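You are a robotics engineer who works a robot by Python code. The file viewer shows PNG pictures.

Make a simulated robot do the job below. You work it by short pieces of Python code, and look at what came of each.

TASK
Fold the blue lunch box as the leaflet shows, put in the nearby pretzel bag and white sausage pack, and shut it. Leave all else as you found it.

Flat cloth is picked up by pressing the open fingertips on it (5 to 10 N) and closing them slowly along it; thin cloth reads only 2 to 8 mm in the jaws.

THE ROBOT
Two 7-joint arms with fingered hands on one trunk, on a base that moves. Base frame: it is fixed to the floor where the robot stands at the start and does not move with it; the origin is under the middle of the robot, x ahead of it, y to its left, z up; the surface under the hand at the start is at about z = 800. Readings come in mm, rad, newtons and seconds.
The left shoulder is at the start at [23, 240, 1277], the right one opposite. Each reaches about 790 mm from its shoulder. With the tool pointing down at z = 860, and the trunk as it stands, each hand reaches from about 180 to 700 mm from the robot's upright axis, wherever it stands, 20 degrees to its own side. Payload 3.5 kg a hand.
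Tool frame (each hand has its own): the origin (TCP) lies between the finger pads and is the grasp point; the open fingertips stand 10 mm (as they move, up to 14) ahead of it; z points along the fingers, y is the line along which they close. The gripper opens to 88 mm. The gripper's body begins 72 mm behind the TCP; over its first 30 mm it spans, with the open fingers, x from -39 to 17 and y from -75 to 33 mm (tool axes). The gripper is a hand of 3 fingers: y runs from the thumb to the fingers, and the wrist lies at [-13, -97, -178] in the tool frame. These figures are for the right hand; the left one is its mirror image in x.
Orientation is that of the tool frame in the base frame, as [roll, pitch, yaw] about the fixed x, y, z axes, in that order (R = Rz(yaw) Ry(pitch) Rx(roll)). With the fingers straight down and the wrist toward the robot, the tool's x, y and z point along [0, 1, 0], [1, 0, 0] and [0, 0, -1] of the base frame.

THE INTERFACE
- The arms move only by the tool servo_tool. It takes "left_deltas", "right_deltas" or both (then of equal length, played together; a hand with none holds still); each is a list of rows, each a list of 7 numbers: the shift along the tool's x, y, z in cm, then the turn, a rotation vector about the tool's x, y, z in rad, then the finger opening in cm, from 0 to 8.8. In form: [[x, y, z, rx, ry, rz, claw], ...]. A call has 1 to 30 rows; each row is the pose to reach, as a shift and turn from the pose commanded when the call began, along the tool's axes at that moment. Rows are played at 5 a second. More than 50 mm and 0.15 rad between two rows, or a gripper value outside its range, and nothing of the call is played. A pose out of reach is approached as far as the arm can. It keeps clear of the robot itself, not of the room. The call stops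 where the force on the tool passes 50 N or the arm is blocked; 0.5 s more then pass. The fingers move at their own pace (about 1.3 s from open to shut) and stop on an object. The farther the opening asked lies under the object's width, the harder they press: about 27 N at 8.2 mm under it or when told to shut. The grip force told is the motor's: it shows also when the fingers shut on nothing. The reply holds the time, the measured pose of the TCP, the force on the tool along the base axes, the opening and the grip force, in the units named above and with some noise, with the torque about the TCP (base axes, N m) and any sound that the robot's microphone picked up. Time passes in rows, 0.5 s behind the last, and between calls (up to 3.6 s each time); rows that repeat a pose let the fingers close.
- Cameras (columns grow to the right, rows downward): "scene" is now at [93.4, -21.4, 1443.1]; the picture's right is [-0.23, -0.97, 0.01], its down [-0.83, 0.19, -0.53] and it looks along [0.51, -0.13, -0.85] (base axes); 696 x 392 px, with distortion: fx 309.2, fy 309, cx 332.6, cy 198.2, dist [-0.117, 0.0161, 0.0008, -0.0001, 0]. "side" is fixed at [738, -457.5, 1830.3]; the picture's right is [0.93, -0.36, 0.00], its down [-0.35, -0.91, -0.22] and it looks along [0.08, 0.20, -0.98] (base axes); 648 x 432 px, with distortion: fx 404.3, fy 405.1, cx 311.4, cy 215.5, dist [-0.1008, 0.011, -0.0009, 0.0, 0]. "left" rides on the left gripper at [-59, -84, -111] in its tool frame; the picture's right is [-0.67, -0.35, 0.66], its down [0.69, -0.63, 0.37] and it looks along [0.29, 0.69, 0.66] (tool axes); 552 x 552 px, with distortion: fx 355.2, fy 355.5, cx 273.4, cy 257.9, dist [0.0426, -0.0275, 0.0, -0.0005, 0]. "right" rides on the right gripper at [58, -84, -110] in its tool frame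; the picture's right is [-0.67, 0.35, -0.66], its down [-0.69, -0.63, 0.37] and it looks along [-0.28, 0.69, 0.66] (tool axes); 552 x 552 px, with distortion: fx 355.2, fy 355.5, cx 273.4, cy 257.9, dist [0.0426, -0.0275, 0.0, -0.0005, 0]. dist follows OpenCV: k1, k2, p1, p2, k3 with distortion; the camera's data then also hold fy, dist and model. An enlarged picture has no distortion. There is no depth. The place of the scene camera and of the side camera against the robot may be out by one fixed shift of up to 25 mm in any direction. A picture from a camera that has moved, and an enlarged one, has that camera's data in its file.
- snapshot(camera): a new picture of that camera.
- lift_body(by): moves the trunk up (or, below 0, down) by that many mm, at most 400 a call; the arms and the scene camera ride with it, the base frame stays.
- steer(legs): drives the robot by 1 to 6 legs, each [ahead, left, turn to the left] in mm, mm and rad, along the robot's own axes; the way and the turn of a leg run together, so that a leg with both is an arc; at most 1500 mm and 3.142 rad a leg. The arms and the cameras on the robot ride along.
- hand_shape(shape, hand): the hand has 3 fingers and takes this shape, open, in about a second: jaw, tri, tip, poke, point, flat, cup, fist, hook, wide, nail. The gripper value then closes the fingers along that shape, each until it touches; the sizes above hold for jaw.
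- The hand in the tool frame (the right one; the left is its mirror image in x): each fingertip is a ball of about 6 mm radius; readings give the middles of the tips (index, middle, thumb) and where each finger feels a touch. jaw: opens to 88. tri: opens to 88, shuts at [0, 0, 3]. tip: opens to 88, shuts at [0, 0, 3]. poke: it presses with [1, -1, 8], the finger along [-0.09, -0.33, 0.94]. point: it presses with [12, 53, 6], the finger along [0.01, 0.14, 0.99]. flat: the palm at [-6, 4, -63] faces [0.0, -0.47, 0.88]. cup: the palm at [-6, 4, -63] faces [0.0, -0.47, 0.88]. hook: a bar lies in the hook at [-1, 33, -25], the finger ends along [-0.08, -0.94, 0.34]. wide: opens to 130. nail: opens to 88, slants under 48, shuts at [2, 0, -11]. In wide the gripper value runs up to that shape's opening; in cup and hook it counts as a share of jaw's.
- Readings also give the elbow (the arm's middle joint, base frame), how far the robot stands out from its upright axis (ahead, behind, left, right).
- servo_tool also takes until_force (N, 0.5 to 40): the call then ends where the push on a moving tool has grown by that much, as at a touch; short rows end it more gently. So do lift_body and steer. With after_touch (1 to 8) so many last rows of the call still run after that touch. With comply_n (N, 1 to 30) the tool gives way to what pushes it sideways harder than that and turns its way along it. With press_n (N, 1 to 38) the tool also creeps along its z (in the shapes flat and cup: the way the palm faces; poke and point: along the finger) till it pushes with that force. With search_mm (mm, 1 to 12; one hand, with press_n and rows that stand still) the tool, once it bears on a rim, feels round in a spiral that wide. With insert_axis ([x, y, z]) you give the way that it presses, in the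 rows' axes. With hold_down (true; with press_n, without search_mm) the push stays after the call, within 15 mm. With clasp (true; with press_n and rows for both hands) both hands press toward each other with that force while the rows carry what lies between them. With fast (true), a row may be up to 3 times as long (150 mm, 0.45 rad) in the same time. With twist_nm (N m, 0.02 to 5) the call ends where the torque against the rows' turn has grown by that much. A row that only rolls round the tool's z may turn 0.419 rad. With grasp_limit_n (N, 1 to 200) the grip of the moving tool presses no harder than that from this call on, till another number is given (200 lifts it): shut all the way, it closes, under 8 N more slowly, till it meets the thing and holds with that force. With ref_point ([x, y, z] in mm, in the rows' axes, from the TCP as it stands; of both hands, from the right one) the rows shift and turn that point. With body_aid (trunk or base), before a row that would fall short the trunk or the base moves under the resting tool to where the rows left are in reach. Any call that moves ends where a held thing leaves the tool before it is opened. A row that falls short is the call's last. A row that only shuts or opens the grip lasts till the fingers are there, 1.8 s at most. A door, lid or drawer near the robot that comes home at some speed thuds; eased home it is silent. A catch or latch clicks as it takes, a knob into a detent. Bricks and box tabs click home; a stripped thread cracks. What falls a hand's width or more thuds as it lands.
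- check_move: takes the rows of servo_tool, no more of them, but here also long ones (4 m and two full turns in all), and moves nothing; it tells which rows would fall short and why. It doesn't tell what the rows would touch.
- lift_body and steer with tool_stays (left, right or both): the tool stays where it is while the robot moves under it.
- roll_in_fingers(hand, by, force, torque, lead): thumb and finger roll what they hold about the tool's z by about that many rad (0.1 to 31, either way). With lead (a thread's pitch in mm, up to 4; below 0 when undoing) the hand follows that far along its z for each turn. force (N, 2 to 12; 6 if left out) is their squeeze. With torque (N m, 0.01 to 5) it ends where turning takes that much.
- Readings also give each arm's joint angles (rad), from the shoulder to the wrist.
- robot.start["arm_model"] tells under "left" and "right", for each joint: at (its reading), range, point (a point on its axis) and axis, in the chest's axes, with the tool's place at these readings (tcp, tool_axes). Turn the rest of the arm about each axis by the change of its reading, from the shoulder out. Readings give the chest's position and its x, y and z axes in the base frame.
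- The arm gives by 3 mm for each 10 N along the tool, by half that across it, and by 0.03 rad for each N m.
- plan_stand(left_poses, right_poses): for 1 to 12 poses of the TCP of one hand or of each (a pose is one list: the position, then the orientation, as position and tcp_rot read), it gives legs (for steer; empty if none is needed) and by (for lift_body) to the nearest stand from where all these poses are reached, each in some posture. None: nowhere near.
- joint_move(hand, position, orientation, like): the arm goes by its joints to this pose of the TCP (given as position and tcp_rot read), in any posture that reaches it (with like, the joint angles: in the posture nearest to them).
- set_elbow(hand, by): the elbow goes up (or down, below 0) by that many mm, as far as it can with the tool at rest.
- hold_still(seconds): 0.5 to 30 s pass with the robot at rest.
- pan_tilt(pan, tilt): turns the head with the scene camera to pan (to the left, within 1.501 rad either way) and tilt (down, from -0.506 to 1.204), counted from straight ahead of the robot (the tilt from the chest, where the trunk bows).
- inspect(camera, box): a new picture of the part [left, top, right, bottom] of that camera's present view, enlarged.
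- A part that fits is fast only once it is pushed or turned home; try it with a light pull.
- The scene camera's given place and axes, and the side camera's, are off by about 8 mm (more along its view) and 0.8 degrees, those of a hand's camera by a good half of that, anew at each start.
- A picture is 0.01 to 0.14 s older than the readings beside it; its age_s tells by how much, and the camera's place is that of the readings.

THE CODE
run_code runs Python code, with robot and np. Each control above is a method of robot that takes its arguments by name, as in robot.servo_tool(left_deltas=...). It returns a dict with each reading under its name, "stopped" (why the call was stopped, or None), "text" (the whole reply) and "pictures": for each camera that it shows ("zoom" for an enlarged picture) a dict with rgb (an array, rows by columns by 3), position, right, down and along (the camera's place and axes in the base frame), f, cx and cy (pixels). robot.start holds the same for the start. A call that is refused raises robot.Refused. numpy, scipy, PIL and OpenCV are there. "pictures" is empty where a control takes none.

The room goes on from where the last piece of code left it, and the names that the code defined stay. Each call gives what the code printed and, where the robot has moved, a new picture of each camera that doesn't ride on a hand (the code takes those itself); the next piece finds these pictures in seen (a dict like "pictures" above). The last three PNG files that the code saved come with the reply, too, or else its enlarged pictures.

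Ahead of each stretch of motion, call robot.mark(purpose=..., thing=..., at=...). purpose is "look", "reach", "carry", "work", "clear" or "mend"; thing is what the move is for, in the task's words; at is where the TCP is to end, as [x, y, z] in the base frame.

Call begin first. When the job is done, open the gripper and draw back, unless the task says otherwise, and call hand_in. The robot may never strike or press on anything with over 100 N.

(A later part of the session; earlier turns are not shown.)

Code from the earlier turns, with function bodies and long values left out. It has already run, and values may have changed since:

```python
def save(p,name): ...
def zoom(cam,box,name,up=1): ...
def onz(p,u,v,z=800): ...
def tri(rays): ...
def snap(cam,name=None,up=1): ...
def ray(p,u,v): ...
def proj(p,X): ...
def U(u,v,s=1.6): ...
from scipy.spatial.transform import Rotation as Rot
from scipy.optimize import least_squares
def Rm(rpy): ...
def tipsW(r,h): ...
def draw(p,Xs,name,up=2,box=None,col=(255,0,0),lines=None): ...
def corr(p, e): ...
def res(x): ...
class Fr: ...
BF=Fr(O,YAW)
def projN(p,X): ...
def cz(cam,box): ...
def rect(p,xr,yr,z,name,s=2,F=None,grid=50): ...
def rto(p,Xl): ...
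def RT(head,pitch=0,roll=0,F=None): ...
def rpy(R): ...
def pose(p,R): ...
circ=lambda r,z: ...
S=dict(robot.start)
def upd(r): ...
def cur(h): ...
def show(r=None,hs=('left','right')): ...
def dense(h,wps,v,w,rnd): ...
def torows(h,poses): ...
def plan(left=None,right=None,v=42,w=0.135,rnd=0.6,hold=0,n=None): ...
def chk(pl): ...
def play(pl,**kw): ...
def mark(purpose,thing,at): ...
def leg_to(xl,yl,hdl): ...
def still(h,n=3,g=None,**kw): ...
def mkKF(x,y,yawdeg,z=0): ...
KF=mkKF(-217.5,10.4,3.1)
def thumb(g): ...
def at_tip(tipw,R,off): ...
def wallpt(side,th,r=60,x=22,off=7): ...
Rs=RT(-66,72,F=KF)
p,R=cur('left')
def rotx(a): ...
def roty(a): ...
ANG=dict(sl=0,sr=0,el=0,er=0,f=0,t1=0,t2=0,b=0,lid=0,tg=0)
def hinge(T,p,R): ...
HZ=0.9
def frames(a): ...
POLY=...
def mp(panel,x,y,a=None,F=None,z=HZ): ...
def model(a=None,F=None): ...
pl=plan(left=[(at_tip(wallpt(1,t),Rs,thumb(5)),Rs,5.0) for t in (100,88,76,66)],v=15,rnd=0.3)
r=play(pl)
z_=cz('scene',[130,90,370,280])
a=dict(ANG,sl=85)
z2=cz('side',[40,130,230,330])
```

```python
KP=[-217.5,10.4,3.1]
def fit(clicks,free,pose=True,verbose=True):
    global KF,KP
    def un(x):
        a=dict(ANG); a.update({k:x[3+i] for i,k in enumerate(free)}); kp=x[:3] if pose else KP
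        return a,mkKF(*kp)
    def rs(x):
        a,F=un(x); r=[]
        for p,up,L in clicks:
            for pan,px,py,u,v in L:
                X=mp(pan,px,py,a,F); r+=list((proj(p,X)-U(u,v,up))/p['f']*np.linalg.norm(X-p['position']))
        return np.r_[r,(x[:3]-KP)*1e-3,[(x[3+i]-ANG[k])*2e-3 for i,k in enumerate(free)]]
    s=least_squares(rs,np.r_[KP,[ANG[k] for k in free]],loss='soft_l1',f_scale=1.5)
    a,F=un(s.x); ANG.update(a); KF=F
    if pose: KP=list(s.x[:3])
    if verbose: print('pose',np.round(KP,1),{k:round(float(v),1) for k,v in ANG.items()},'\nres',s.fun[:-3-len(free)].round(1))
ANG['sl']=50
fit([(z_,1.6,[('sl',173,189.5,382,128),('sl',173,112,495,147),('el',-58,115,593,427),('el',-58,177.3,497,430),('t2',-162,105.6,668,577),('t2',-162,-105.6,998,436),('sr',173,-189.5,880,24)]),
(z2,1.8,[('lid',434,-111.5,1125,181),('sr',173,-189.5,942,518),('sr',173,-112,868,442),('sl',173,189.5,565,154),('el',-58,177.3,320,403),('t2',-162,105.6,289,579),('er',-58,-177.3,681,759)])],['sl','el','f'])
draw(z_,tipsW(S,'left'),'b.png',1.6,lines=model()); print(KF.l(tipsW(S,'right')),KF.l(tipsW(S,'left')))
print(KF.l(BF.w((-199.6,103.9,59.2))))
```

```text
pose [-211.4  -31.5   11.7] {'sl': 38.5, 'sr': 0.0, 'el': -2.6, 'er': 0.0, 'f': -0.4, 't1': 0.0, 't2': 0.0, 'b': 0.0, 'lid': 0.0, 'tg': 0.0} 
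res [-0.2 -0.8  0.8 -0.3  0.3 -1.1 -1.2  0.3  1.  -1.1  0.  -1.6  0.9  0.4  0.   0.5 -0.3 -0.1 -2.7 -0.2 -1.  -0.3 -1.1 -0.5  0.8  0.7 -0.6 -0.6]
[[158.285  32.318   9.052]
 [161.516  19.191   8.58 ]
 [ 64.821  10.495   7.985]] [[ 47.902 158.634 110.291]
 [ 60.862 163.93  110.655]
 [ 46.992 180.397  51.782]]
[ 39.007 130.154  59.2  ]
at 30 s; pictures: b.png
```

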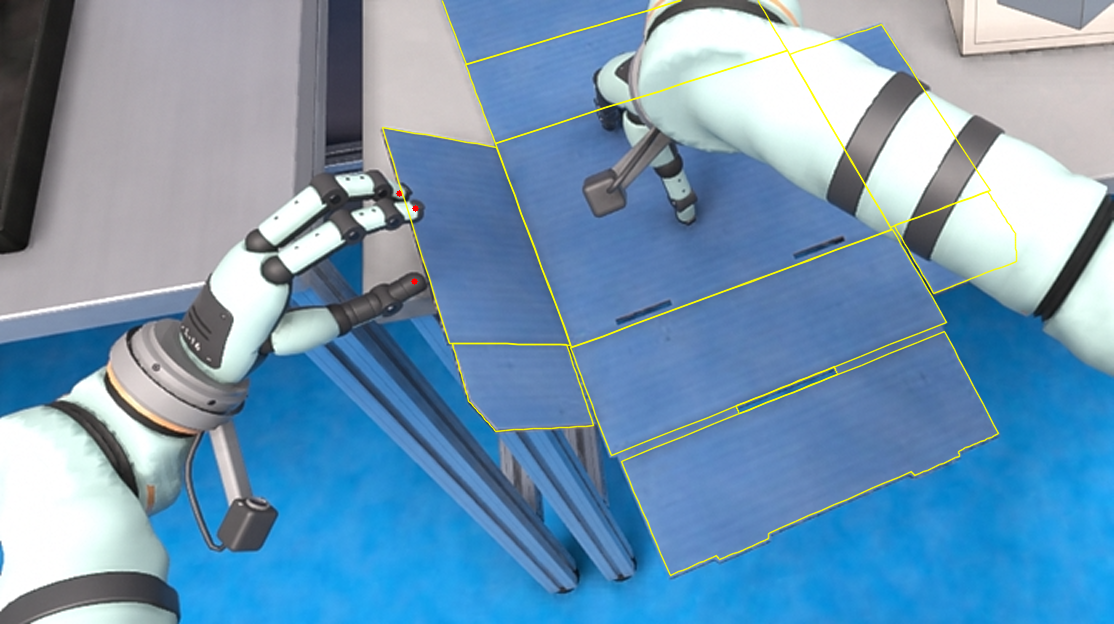

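```python
Rs=RT(-72,68,F=KF); Rh=RT(4,1,F=KF)
mark('mend','left side wall: firmer hold',KF.w((97,-40,10)))
pr,_=cur('right')
pl=plan(right=[(pr+[0,0,12],None),(KF.w((97,-40,21)),Rh),(KF.w((97,-40,13)),Rh,None,10)],
        left=[(at_tip(KF.w((50,192,38)),Rs,thumb(4)),Rs,4.0),(at_tip(KF.w((54,182,24)),Rs,thumb(3.6)),Rs,3.6),(at_tip(wallpt(1,32,x=56),Rs,thumb(3.6)),Rs,3.6)],v=20,rnd=0.25)
print(len(pl['left']),chk(pl))
r=play(pl)
r=play(plan(right=[(KF.w((97,-40,0)),Rh)],v=4),until_force=8)
r=still('right',4,press_n=18,hold_down=True); show(r)
z_=cz('scene',[130,90,370,280]); draw(z_,tipsW(S,'left'),'b.png',1.6,lines=model())
```

```text
6 every row is in reach
left fingertips at the last pose, as now bent (base frame): [[318.0, -15.0, 879.0], [328.0, -5.0, 879.0], [304.0, 7.0, 822.0]]
right fingertips at the last pose, as now bent (base frame): [[471.0, -137.0, 808.0], [479.0, -149.0, 807.0], [390.0, -188.0, 809.0]]
 | left_mean force: [-0.13, -0.19, -0.01]
 | right_mean force: [-0.65, -2.12, 13.67]
 | right_still pressing with: 18
 | right_touch: [-, [-7.7, 52.1, 9.1], [0.0, -51.4, 5.9]]
 | right joints allow a turn about the tool's z of: [1.571, -1.396]
left tcp [-188.3  135.7   50.8] y [ 0.19 -0.32  0.93] z [ 0.46 -0.81 -0.38] F [ 0.6  0.5 -0.6] w 37.0 g 0.1 elbow [-554.  267.   87.]
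   tips [[-186.9, 122.8, 71.8], [-175.0, 129.5, 71.7], [-192.1, 141.4, 27.2]] q [0.3, 0.09, 0.26, 1.26, 2.37, -1.52, -1.32]
right tcp [-108.6  -52.1    9.5] y [0.96 0.26 0.03] z [ 0.03  0.   -1.  ] F [-2.5 -2.9 19.1] w 82.1 g 0.1 elbow [-418. -283.  172.]
   tips [[-62.6, -34.7, 8.4], [-57.6, -48.7, 9.2], [-158.3, -65.1, 6.7]] q [0.82, 0.3, -0.7, 1.36, 0.69, -1.33, 0.97]
t 34.3 robot [-685.4   -2.8] -0.2 chest [-686.   -4.  379.]
at 34 s; pictures: scene, side, b.png
```

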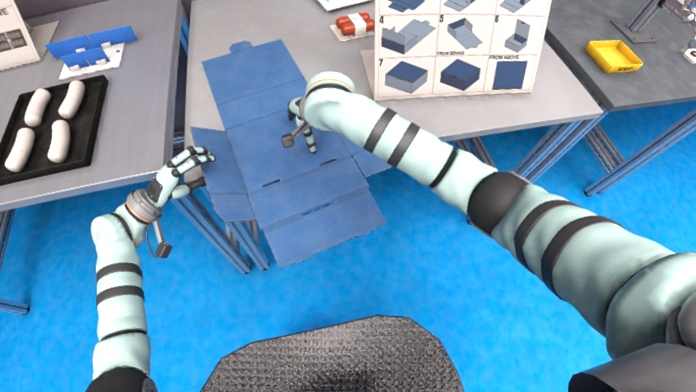

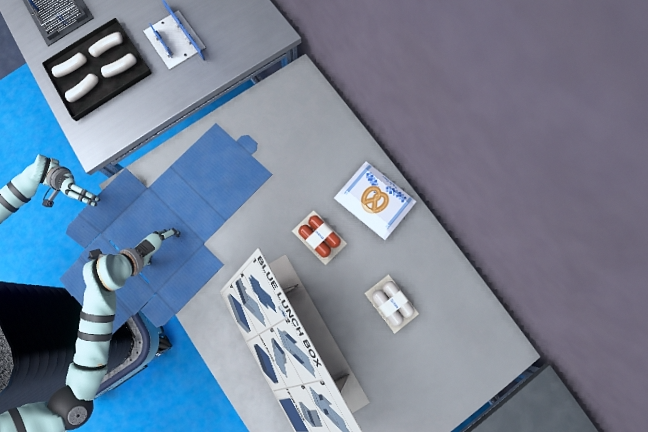

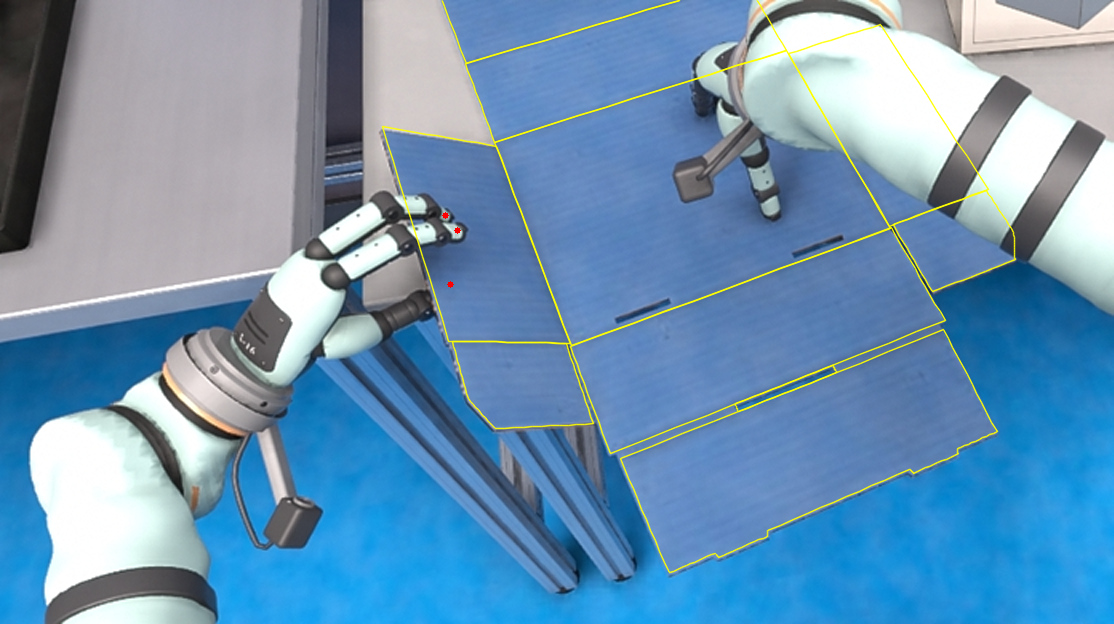

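```python
mark('work','left side wall',at_tip(wallpt(1,132,64,56),Rs,thumb(3.6)))
pl=plan(left=[(at_tip(wallpt(1,t,64,56),Rs,thumb(3.6)),Rs,3.6) for t in list(range(42,132,10))+[132]],v=13,rnd=0.3,hold=2)
r=play(pl); show(r)
z_=cz('scene',[130,90,370,280]); draw(z_,tipsW(S,'left'),'b.png',1.6,lines=model(dict(ANG,sl=130)))
z2=cz('side',[40,130,230,330]); draw(z2,tipsW(S,'left'),'c.png',1.8,lines=model(dict(ANG,sl=130)))
```

```text
| left_mean force: [-0.14, 1.39, 1.45]
 | left_touch: [-, -, [-3.8, -25.1, 10.4]]
 | right_mean force: [-0.93, -4.18, 18.84]
 | right_still pressing with: 18
 | right_touch: [-, [-7.1, 54.3, 8.9], [3.4, -54.2, 5.6]]
 | left joints allow a turn about the tool's z of: [6.283, -0.873]
left tcp [-167.2   46.5   77.6] y [ 0.18 -0.32  0.93] z [ 0.46 -0.81 -0.37] F [0.4 1.6 2.1] w 35.3 g 0.0 elbow [-541.  248.   89.]
   tips [[-165.9, 33.7, 98.6], [-154.1, 40.4, 98.6], [-170.2, 52.8, 56.0]] q [0.35, 0.06, 0.01, 1.32, 2.29, -1.18, -1.45]
right tcp [-110.2  -52.7    9.9] y [0.96 0.26 0.02] z [ 0.03  0.   -1.  ] F [-1.  -3.7 18.1] w 78.7 g 0.0 elbow [-419. -286.  170.]
   tips [[-64.2, -35.4, 8.6], [-58.3, -48.2, 8.0], [-157.5, -64.5, 8.5]] q [0.82, 0.3, -0.69, 1.36, 0.7, -1.34, 0.97]
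t 37.2 robot [-685.4   -2.8] -0.2 chest [-686.   -4.  379.]
at 38 s; pictures: scene, side, b.png, c.png
```

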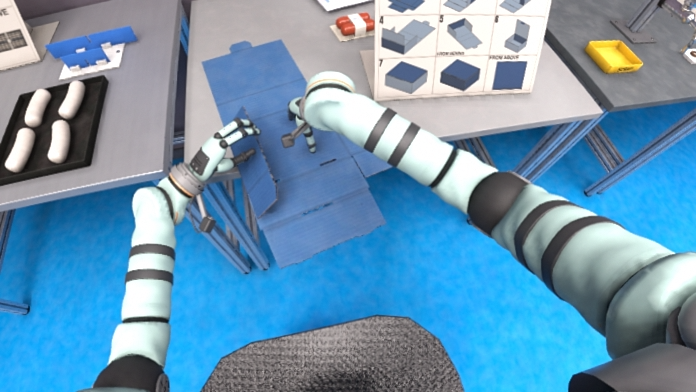

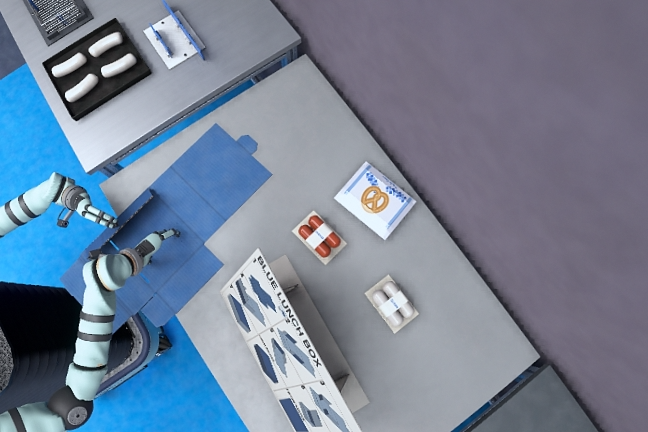

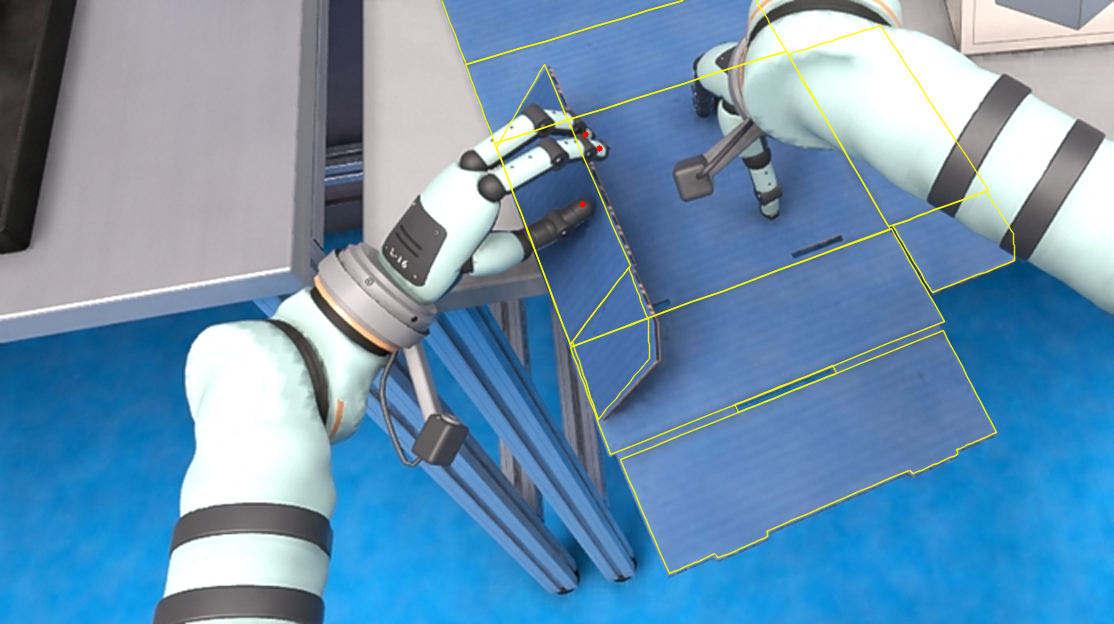

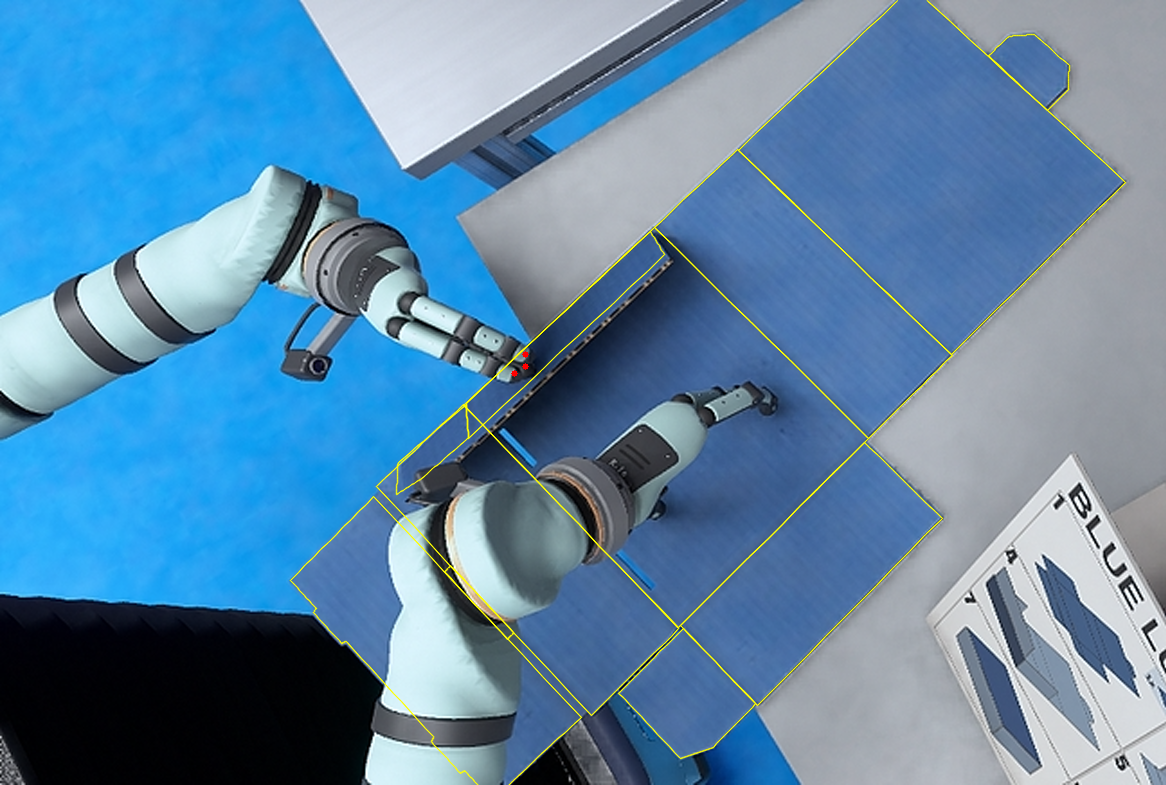

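```python
mark('clear','left side wall',at_tip(wallpt(1,72,64,56),Rs,thumb(3.6)))
pl=plan(left=[(at_tip(wallpt(1,t,64,56),Rs,thumb(3.6)),Rs,3.6) for t in (120,108,96,84,72)],v=16,rnd=0.3,hold=1)
r=play(pl); show(r)
z_=cz('scene',[170,90,330,240]); draw(z_,tipsW(S,'left'),'b.png',1.6,lines=model(dict(ANG,sl=90,el=0)))
z2=cz('side',[70,150,190,270]); draw(z2,tipsW(S,'left'),'c.png',1.8,lines=model(dict(ANG,sl=90,el=0)))
```

```text
| right_still pressing with: 18
 | right_touch: [-, [-6.9, 52.6, 9.8], [3.0, -54.1, 5.9]]
 | left joints allow a turn about the tool's z of: [3.142, -0.873]
left tcp [-181.   110.2   82.5] y [ 0.19 -0.33  0.93] z [ 0.46 -0.8  -0.38] F [-0.5  0.1  0.1] w 36.9 g 0.0 elbow [-557.  285.   89.]
   tips [[-179.6, 97.3, 103.5], [-167.7, 103.9, 103.4], [-184.8, 115.7, 58.2]] q [0.28, 0.18, 0.06, 1.39, 2.38, -1.26, -1.36]
right tcp [-109.7  -51.3   10.1] y [0.96 0.26 0.03] z [ 0.03  0.   -1.  ] F [-0.9 -1.5 18. ] w 78.7 g 0.0 elbow [-419. -286.  170.]
   tips [[-63.7, -33.9, 8.9], [-59.3, -46.5, 7.5], [-157.4, -64.7, 8.5]] q [0.82, 0.3, -0.7, 1.36, 0.69, -1.34, 0.97]
t 39.7 robot [-685.4   -2.8] -0.2 chest [-686.   -4.  379.]
at 40 s; pictures: scene, side, b.png, c.png
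```

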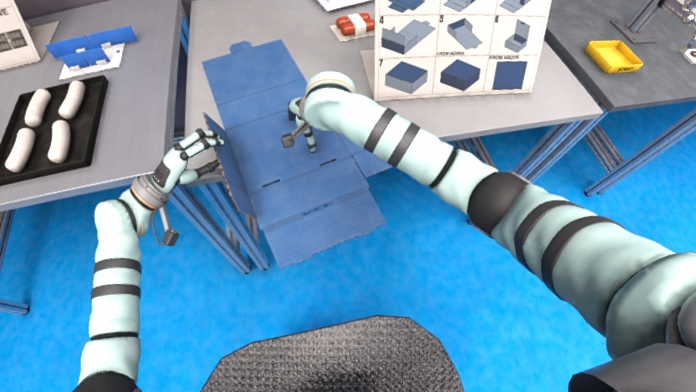

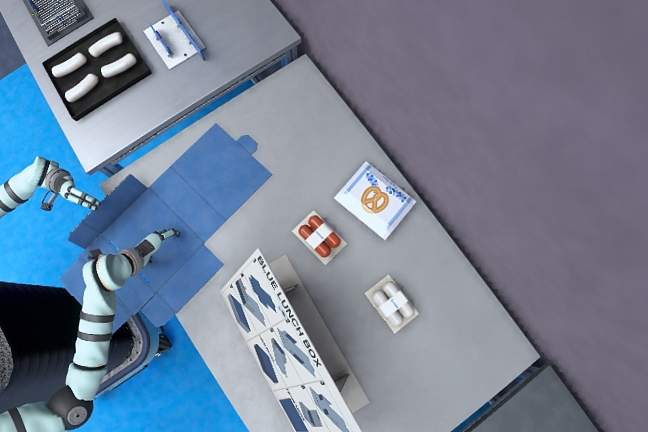

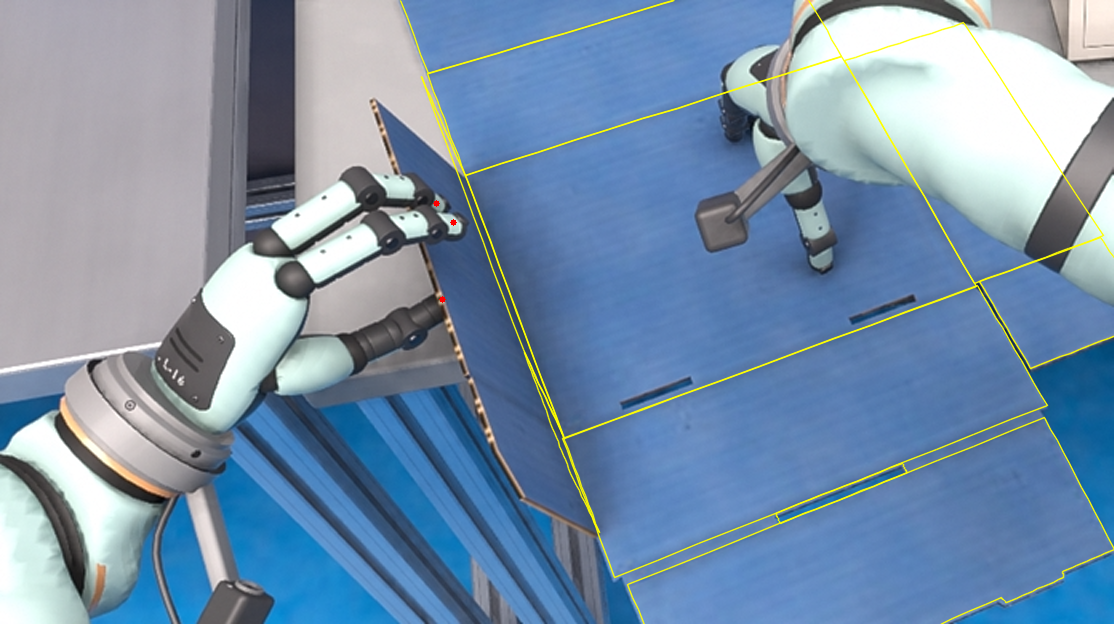

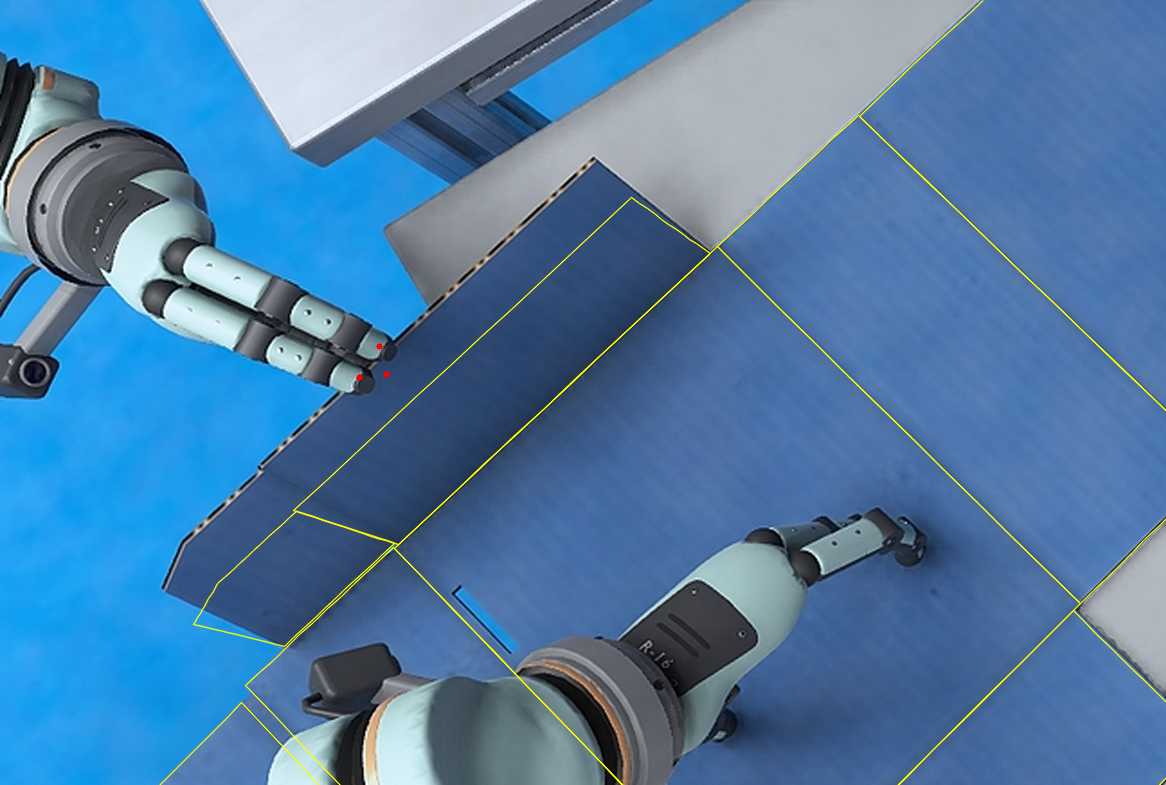

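```python
ANG['sl']=74; ANG['el']=0
fit([(z_,1.6,[('sl',173,189.5,372,99),('el',-58,177.3,522,498)]),(z2,1.8,[('sl',173,189.5,595,157),('sl',0.5,189.5,259,468),('el',-58,177.3,163,589)])],['sl'],pose=False)
print(KF.l(tipsW(S,'left')))
```

```text
pose [-211.4  -31.5   11.7] {'sl': 70.7, 'sr': 0.0, 'el': 0.0, 'er': 0.0, 'f': -0.4, 't1': 0.0, 't2': 0.0, 'b': 0.0, 'lid': 0.0, 'tg': 0.0} 
res [-0.2 -0.8  0.1 -1.2 -0.7  0.8 -1.  -0.2  0.1 -0.5]
[[ 57.286 119.604 103.469]
 [ 70.252 123.711 103.377]
 [ 55.848 138.694  58.227]]
at 40 s; pictures: none, as the robot has not moved
```

```python
def wall_wp(side,t,x,pitch,g,head,r=62,h=None):
    R=RT(head,pitch,F=KF); return (at_tip(wallpt(side,t,r,x),R,thumb(g)),R,g)
wps=[]
for t in list(range(80,168,8))+[168]:
    k=np.clip((t-80)/70,0,1); wps.append(wall_wp(1,t,56+18*k,68-24*k,3.6-1.2*k,-72))
mark('work','left side wall',wps[-1][0])
pl=plan(left=wps,v=14,rnd=0.3,hold=2); print(len(pl['left']),chk(pl))
r=play(pl); show(r); print(KF.l(tipsW(S,'left')))
z_=cz('scene',[170,90,330,240]); draw(z_,tipsW(S,'left'),'b.png',1.6,lines=model(dict(ANG,sl=168,el=0)))
z2=cz('side',[70,150,190,270]); draw(z2,tipsW(S,'left'),'c.png',1.8,lines=model(dict(ANG,sl=168,el=0)))
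p=snap('right','a.png',1.6)
```

```text
12 every row is in reach
left fingertips at the last pose, as now bent (base frame): [[390.0, -116.0, 848.0], [401.0, -106.0, 848.0], [370.0, -87.0, 814.0]]
 | left_mean force: [-12.58, 16.23, 28.77]
 | left_touch: [-, -, [-3.0, -7.8, 6.3]]
 | right_mean force: [5.37, -4.72, 17.96]
 | right_still pressing with: 18
 | right_touch: [-, [-6.7, 53.7, 10.0], [2.1, -51.7, 6.8]]
 | left joints allow a turn about the tool's z of: [6.283, -0.873]
left tcp [-146.8   31.3   47.1] y [ 0.35 -0.62  0.7 ] z [ 0.35 -0.61 -0.71] F [-6.6 16.2 33.1] w 25.2 g 0.0 elbow [-500.  293.  110.]
   tips [[-143.9, 16.0, 57.4], [-131.5, 22.3, 58.0], [-149.5, 35.9, 43.0]] q [0.47, 0.26, -0.27, 1.38, 1.83, -0.85, -1.06]
right tcp [-112.2  -52.1   10.9] y [0.96 0.26 0.03] z [ 0.03 -0.01 -1.  ] F [ 4.1 -5.9 18.2] w 78.1 g 0.0 elbow [-419. -286.  170.]
   tips [[-66.3, -34.7, 9.7], [-60.9, -47.1, 8.7], [-157.8, -65.1, 9.1]] q [0.82, 0.3, -0.7, 1.35, 0.69, -1.33, 0.96]
t 43.3 robot [-685.4   -2.8] -0.2 chest [-689.   -2.  379.]
[[75.698 32.721 57.415]
 [89.116 36.411 58.03 ]
 [74.291 53.394 43.045]]
at 45 s; pictures: scene, side, b.png, c.png, a.png
```

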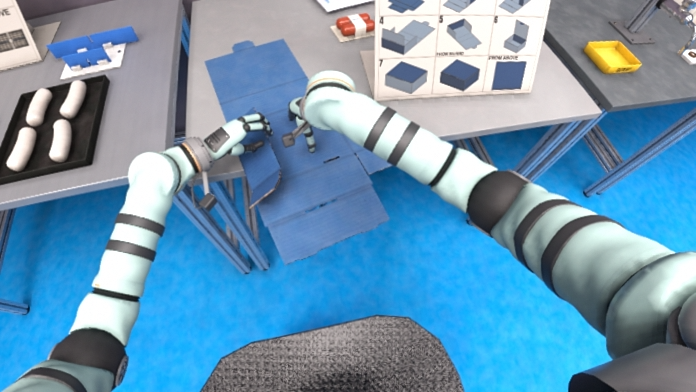

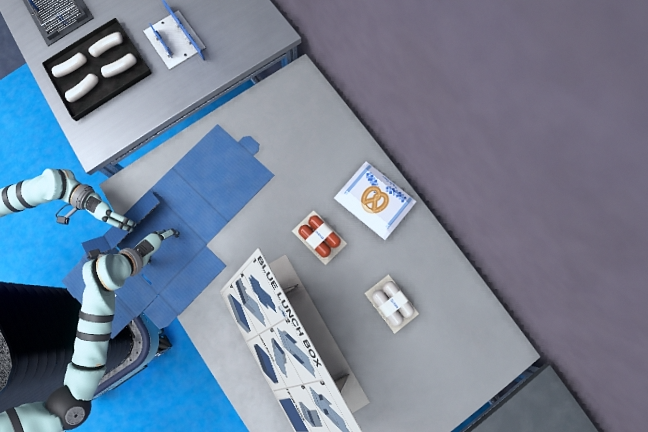

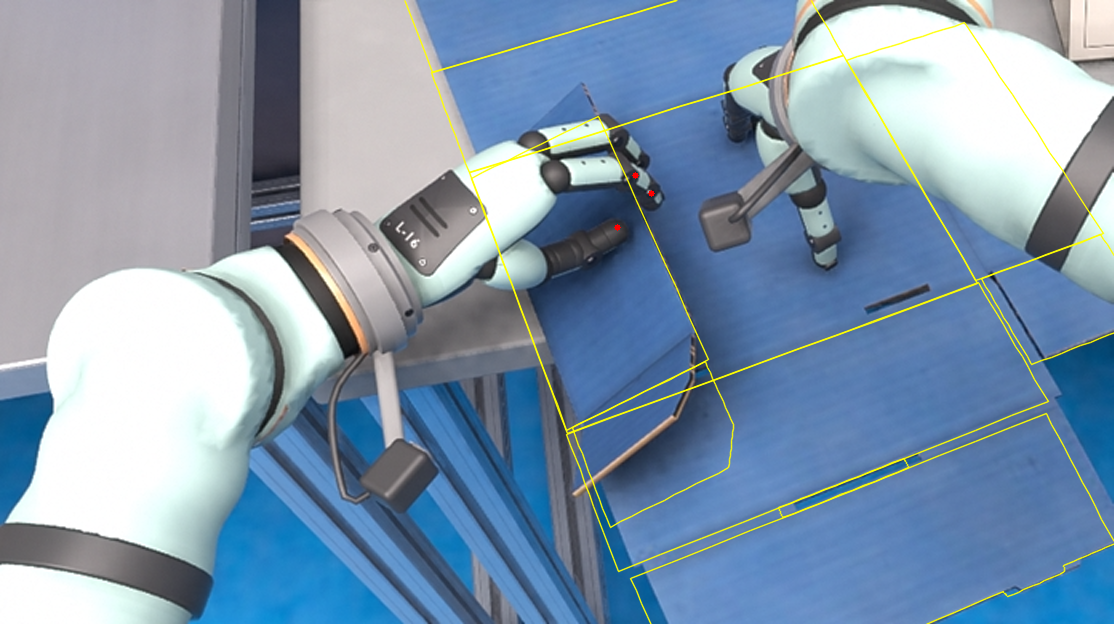

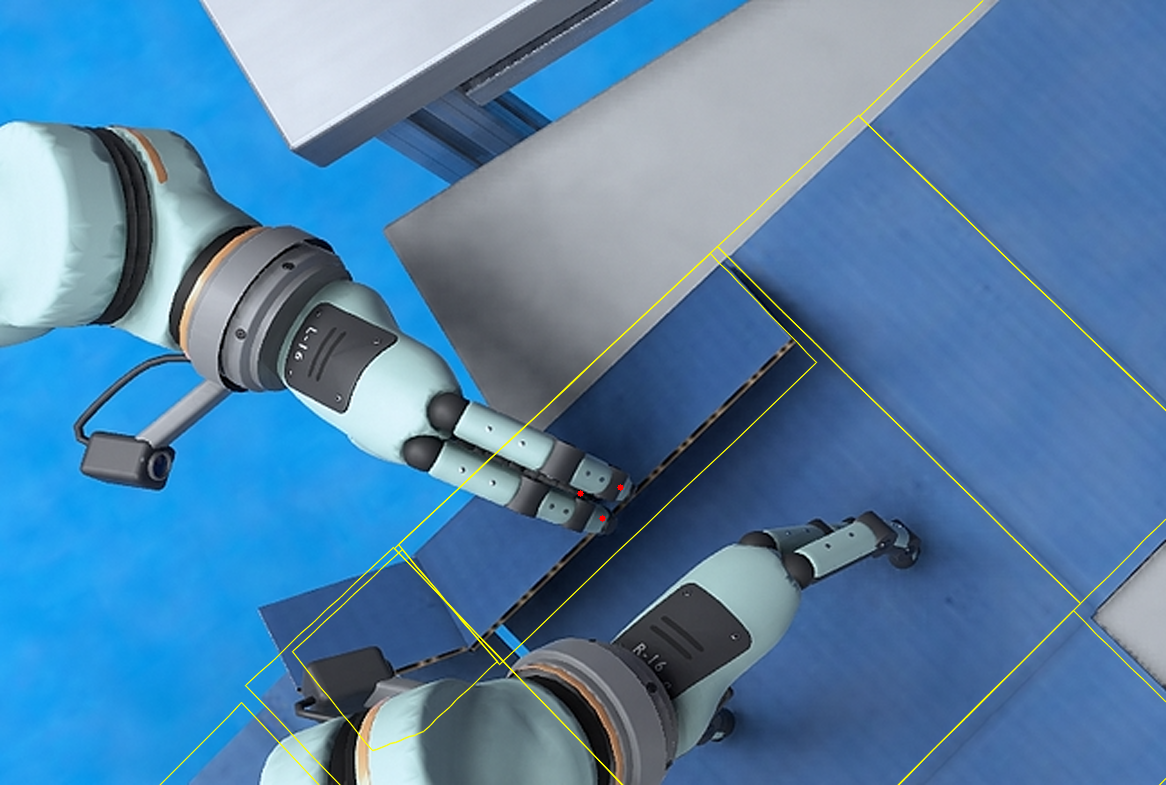

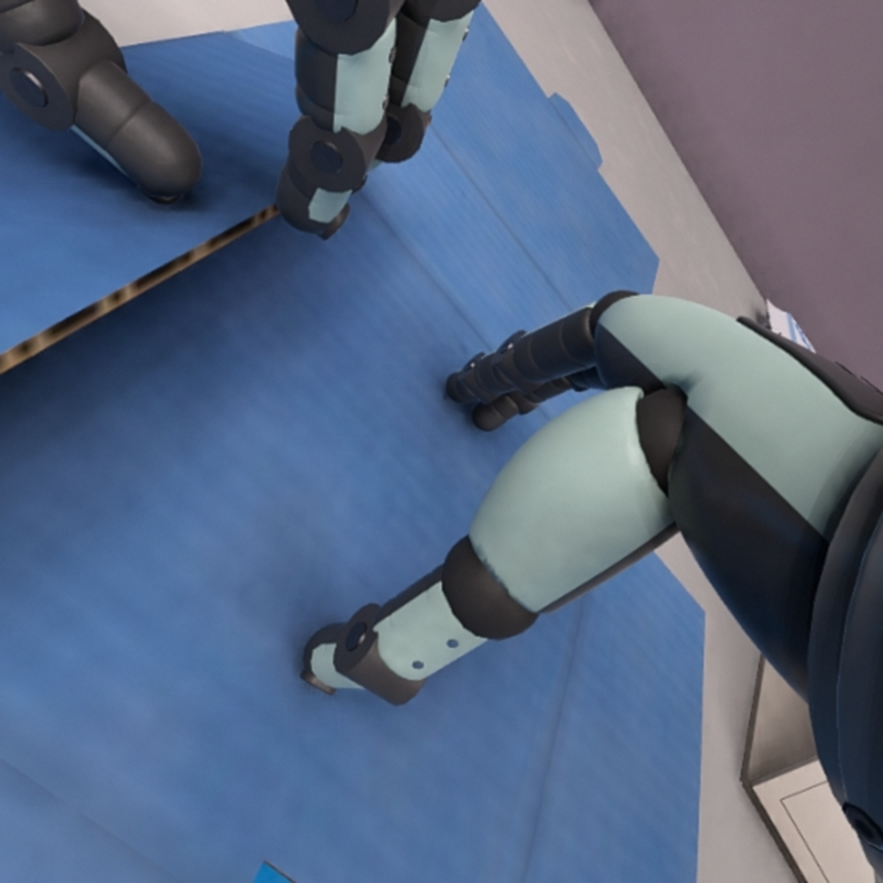

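```python
wps=[]
for t in (135,122,110,98,86,74,62):
    k=np.clip((t-60)/90,0,1); wps.append(wall_wp(1,t,70,44,2.4,-72))
mark('clear','left side wall',wps[-1][0])
pl=plan(left=wps,v=16,rnd=0.3,hold=1)
r=play(pl); show(r); print(KF.l(tipsW(S,'left')))
z_=cz('scene',[170,90,330,240]); draw(z_,tipsW(S,'left'),'b.png',1.6,lines=model(dict(ANG,sl=80,el=0)))
z2=cz('side',[70,150,230,290]); draw(z2,tipsW(S,'left'),'c.png',1.8,lines=model(dict(ANG,sl=80,el=0)))
```

```text
| right_still pressing with: 18
 | right_touch: [-, [-8.4, 51.2, 9.9], [4.0, -51.1, 6.6]]
 | left joints allow a turn about the tool's z of: [6.283, -1.396]
left tcp [-162.4  109.2   53.2] y [ 0.36 -0.63  0.69] z [ 0.34 -0.6  -0.73] F [-0.1  0.1 -0.5] w 26.1 g 0.1 elbow [-526.  343.  117.]
   tips [[-159.5, 93.7, 63.3], [-147.0, 99.9, 63.8], [-168.3, 119.6, 38.6]] q [0.37, 0.42, -0.19, 1.48, 1.98, -0.98, -1.03]
right tcp [-110.4  -51.4   10.5] y [0.96 0.26 0.03] z [ 0.03  0.   -1.  ] F [-4.1  0.2 20. ] w 77.7 g 0.0 elbow [-416. -283.  172.]
   tips [[-64.4, -34.1, 9.4], [-61.7, -48.4, 9.5], [-156.3, -63.6, 8.9]] q [0.82, 0.3, -0.69, 1.36, 0.69, -1.34, 0.97]
t 47.6 robot [-685.4   -2.8] -0.2 chest [-685.   -3.  379.]
[[ 76.194 111.973  63.277]
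 [ 89.652 115.519  63.838]
 [ 72.887 139.136  38.582]]
at 48 s; pictures: scene, side, b.png, c.png
```

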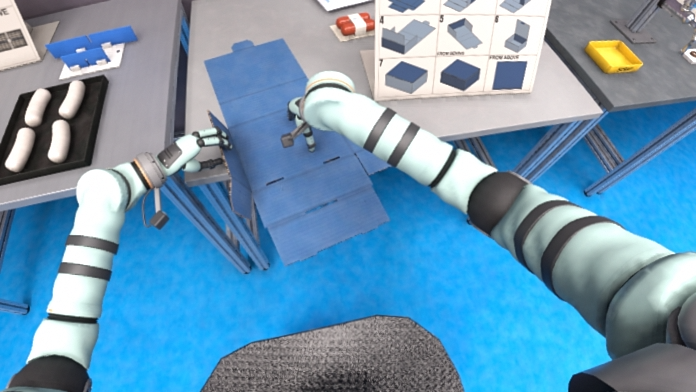

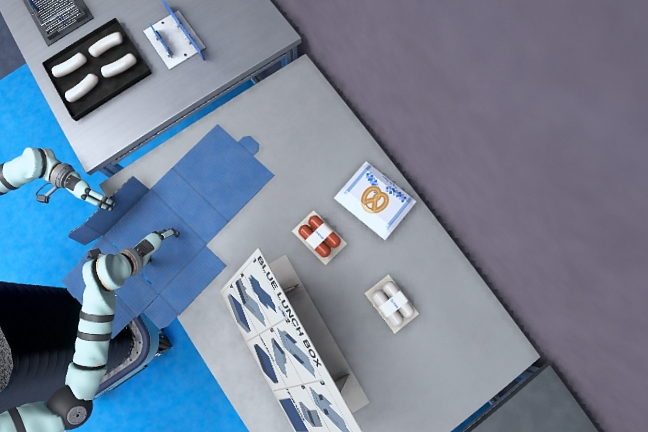

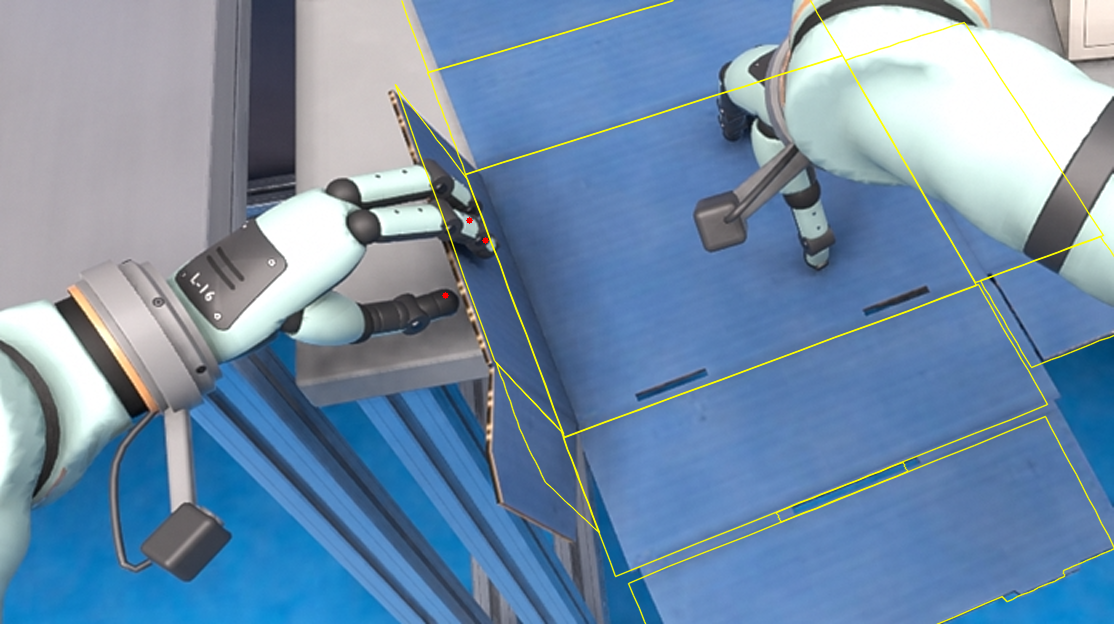

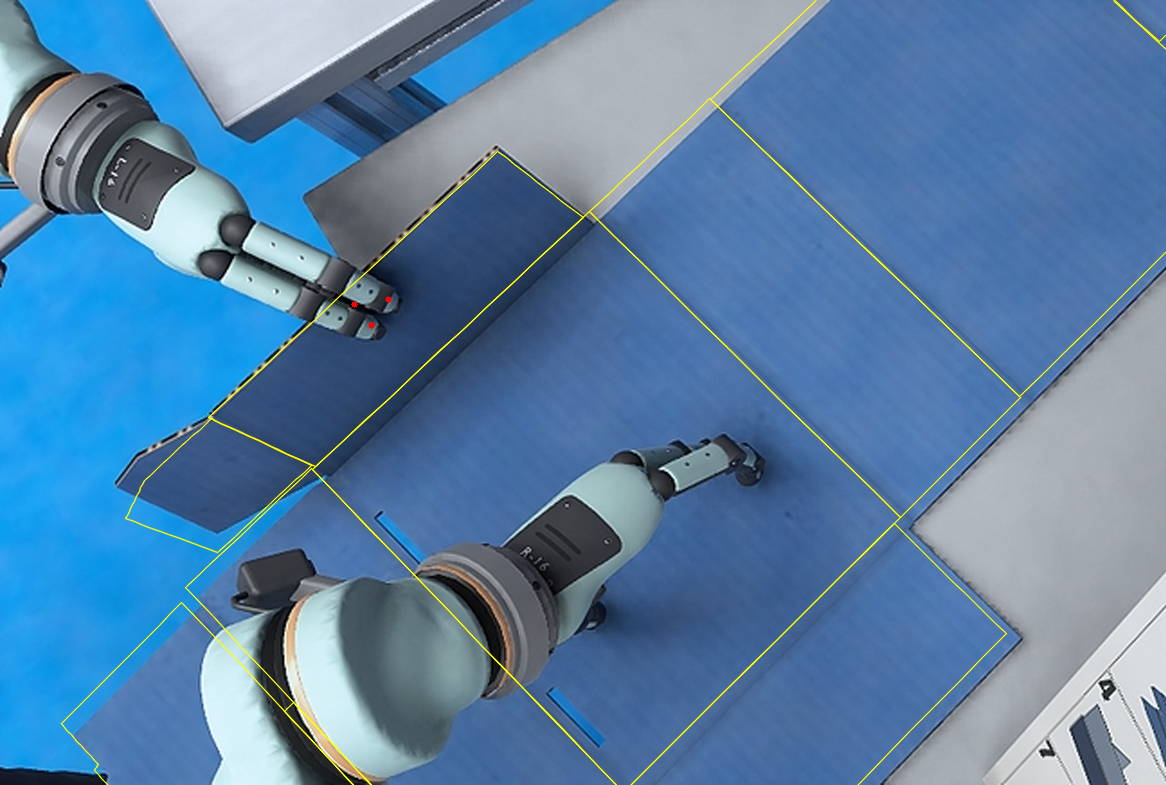

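```python
ANG['sl']=76; ANG['el']=-18
fit([(z_,1.6,[('sl',173,189.5,391,91),('el',-58,177.3,499,505),('el',-58,115,576,541),('base',5,79.8,637,397),('base',5,-79.8,928,290),('er',-58,-115,1043,359)]),
(z2,1.8,[('sl',173,189.5,497,147),('sl',173,112,594,223),('el',-58,177.3,116,486),('el',-58,115,220,533),('sr',173,-189.5,1021,640),('sr',173,-112,910,528),('base',5,79.8,378,514),('base',5,-79.8,602,745)])],['sl','el'])
print(KF.l(tipsW(S,'left')))
draw(z2,tipsW(S,'left'),'c.png',1.8,lines=model())
p=cz('left',[150,100,552,500]); draw(p,tipsW(S,'left'),'a.png',1.6,lines=model())
```

```text
pose [-208.4  -39.2   12. ] {'sl': 71.5, 'sr': 0.0, 'el': -20.1, 'er': 0.0, 'f': -0.4, 't1': 0.0, 't2': 0.0, 'b': 0.0, 'lid': 0.0, 'tg': 0.0} 
res [-1.3 -0.5  1.1 -1.9 -0.1 -1.1  0.7 -0.7  0.2 -1.   0.4 -0.4 -0.8 -0.2 -0.3  1.3  0.  -0.7 -1.7 -0.4 -0.6  0.1 -1.6  1.1  0.2  0.4 -0.1 -0.9]
[[ 75.482 119.745  63.277]
 [ 88.959 123.221  63.838]
 [ 72.317 146.925  38.582]]
at 50 s; pictures: c.png, a.png
```

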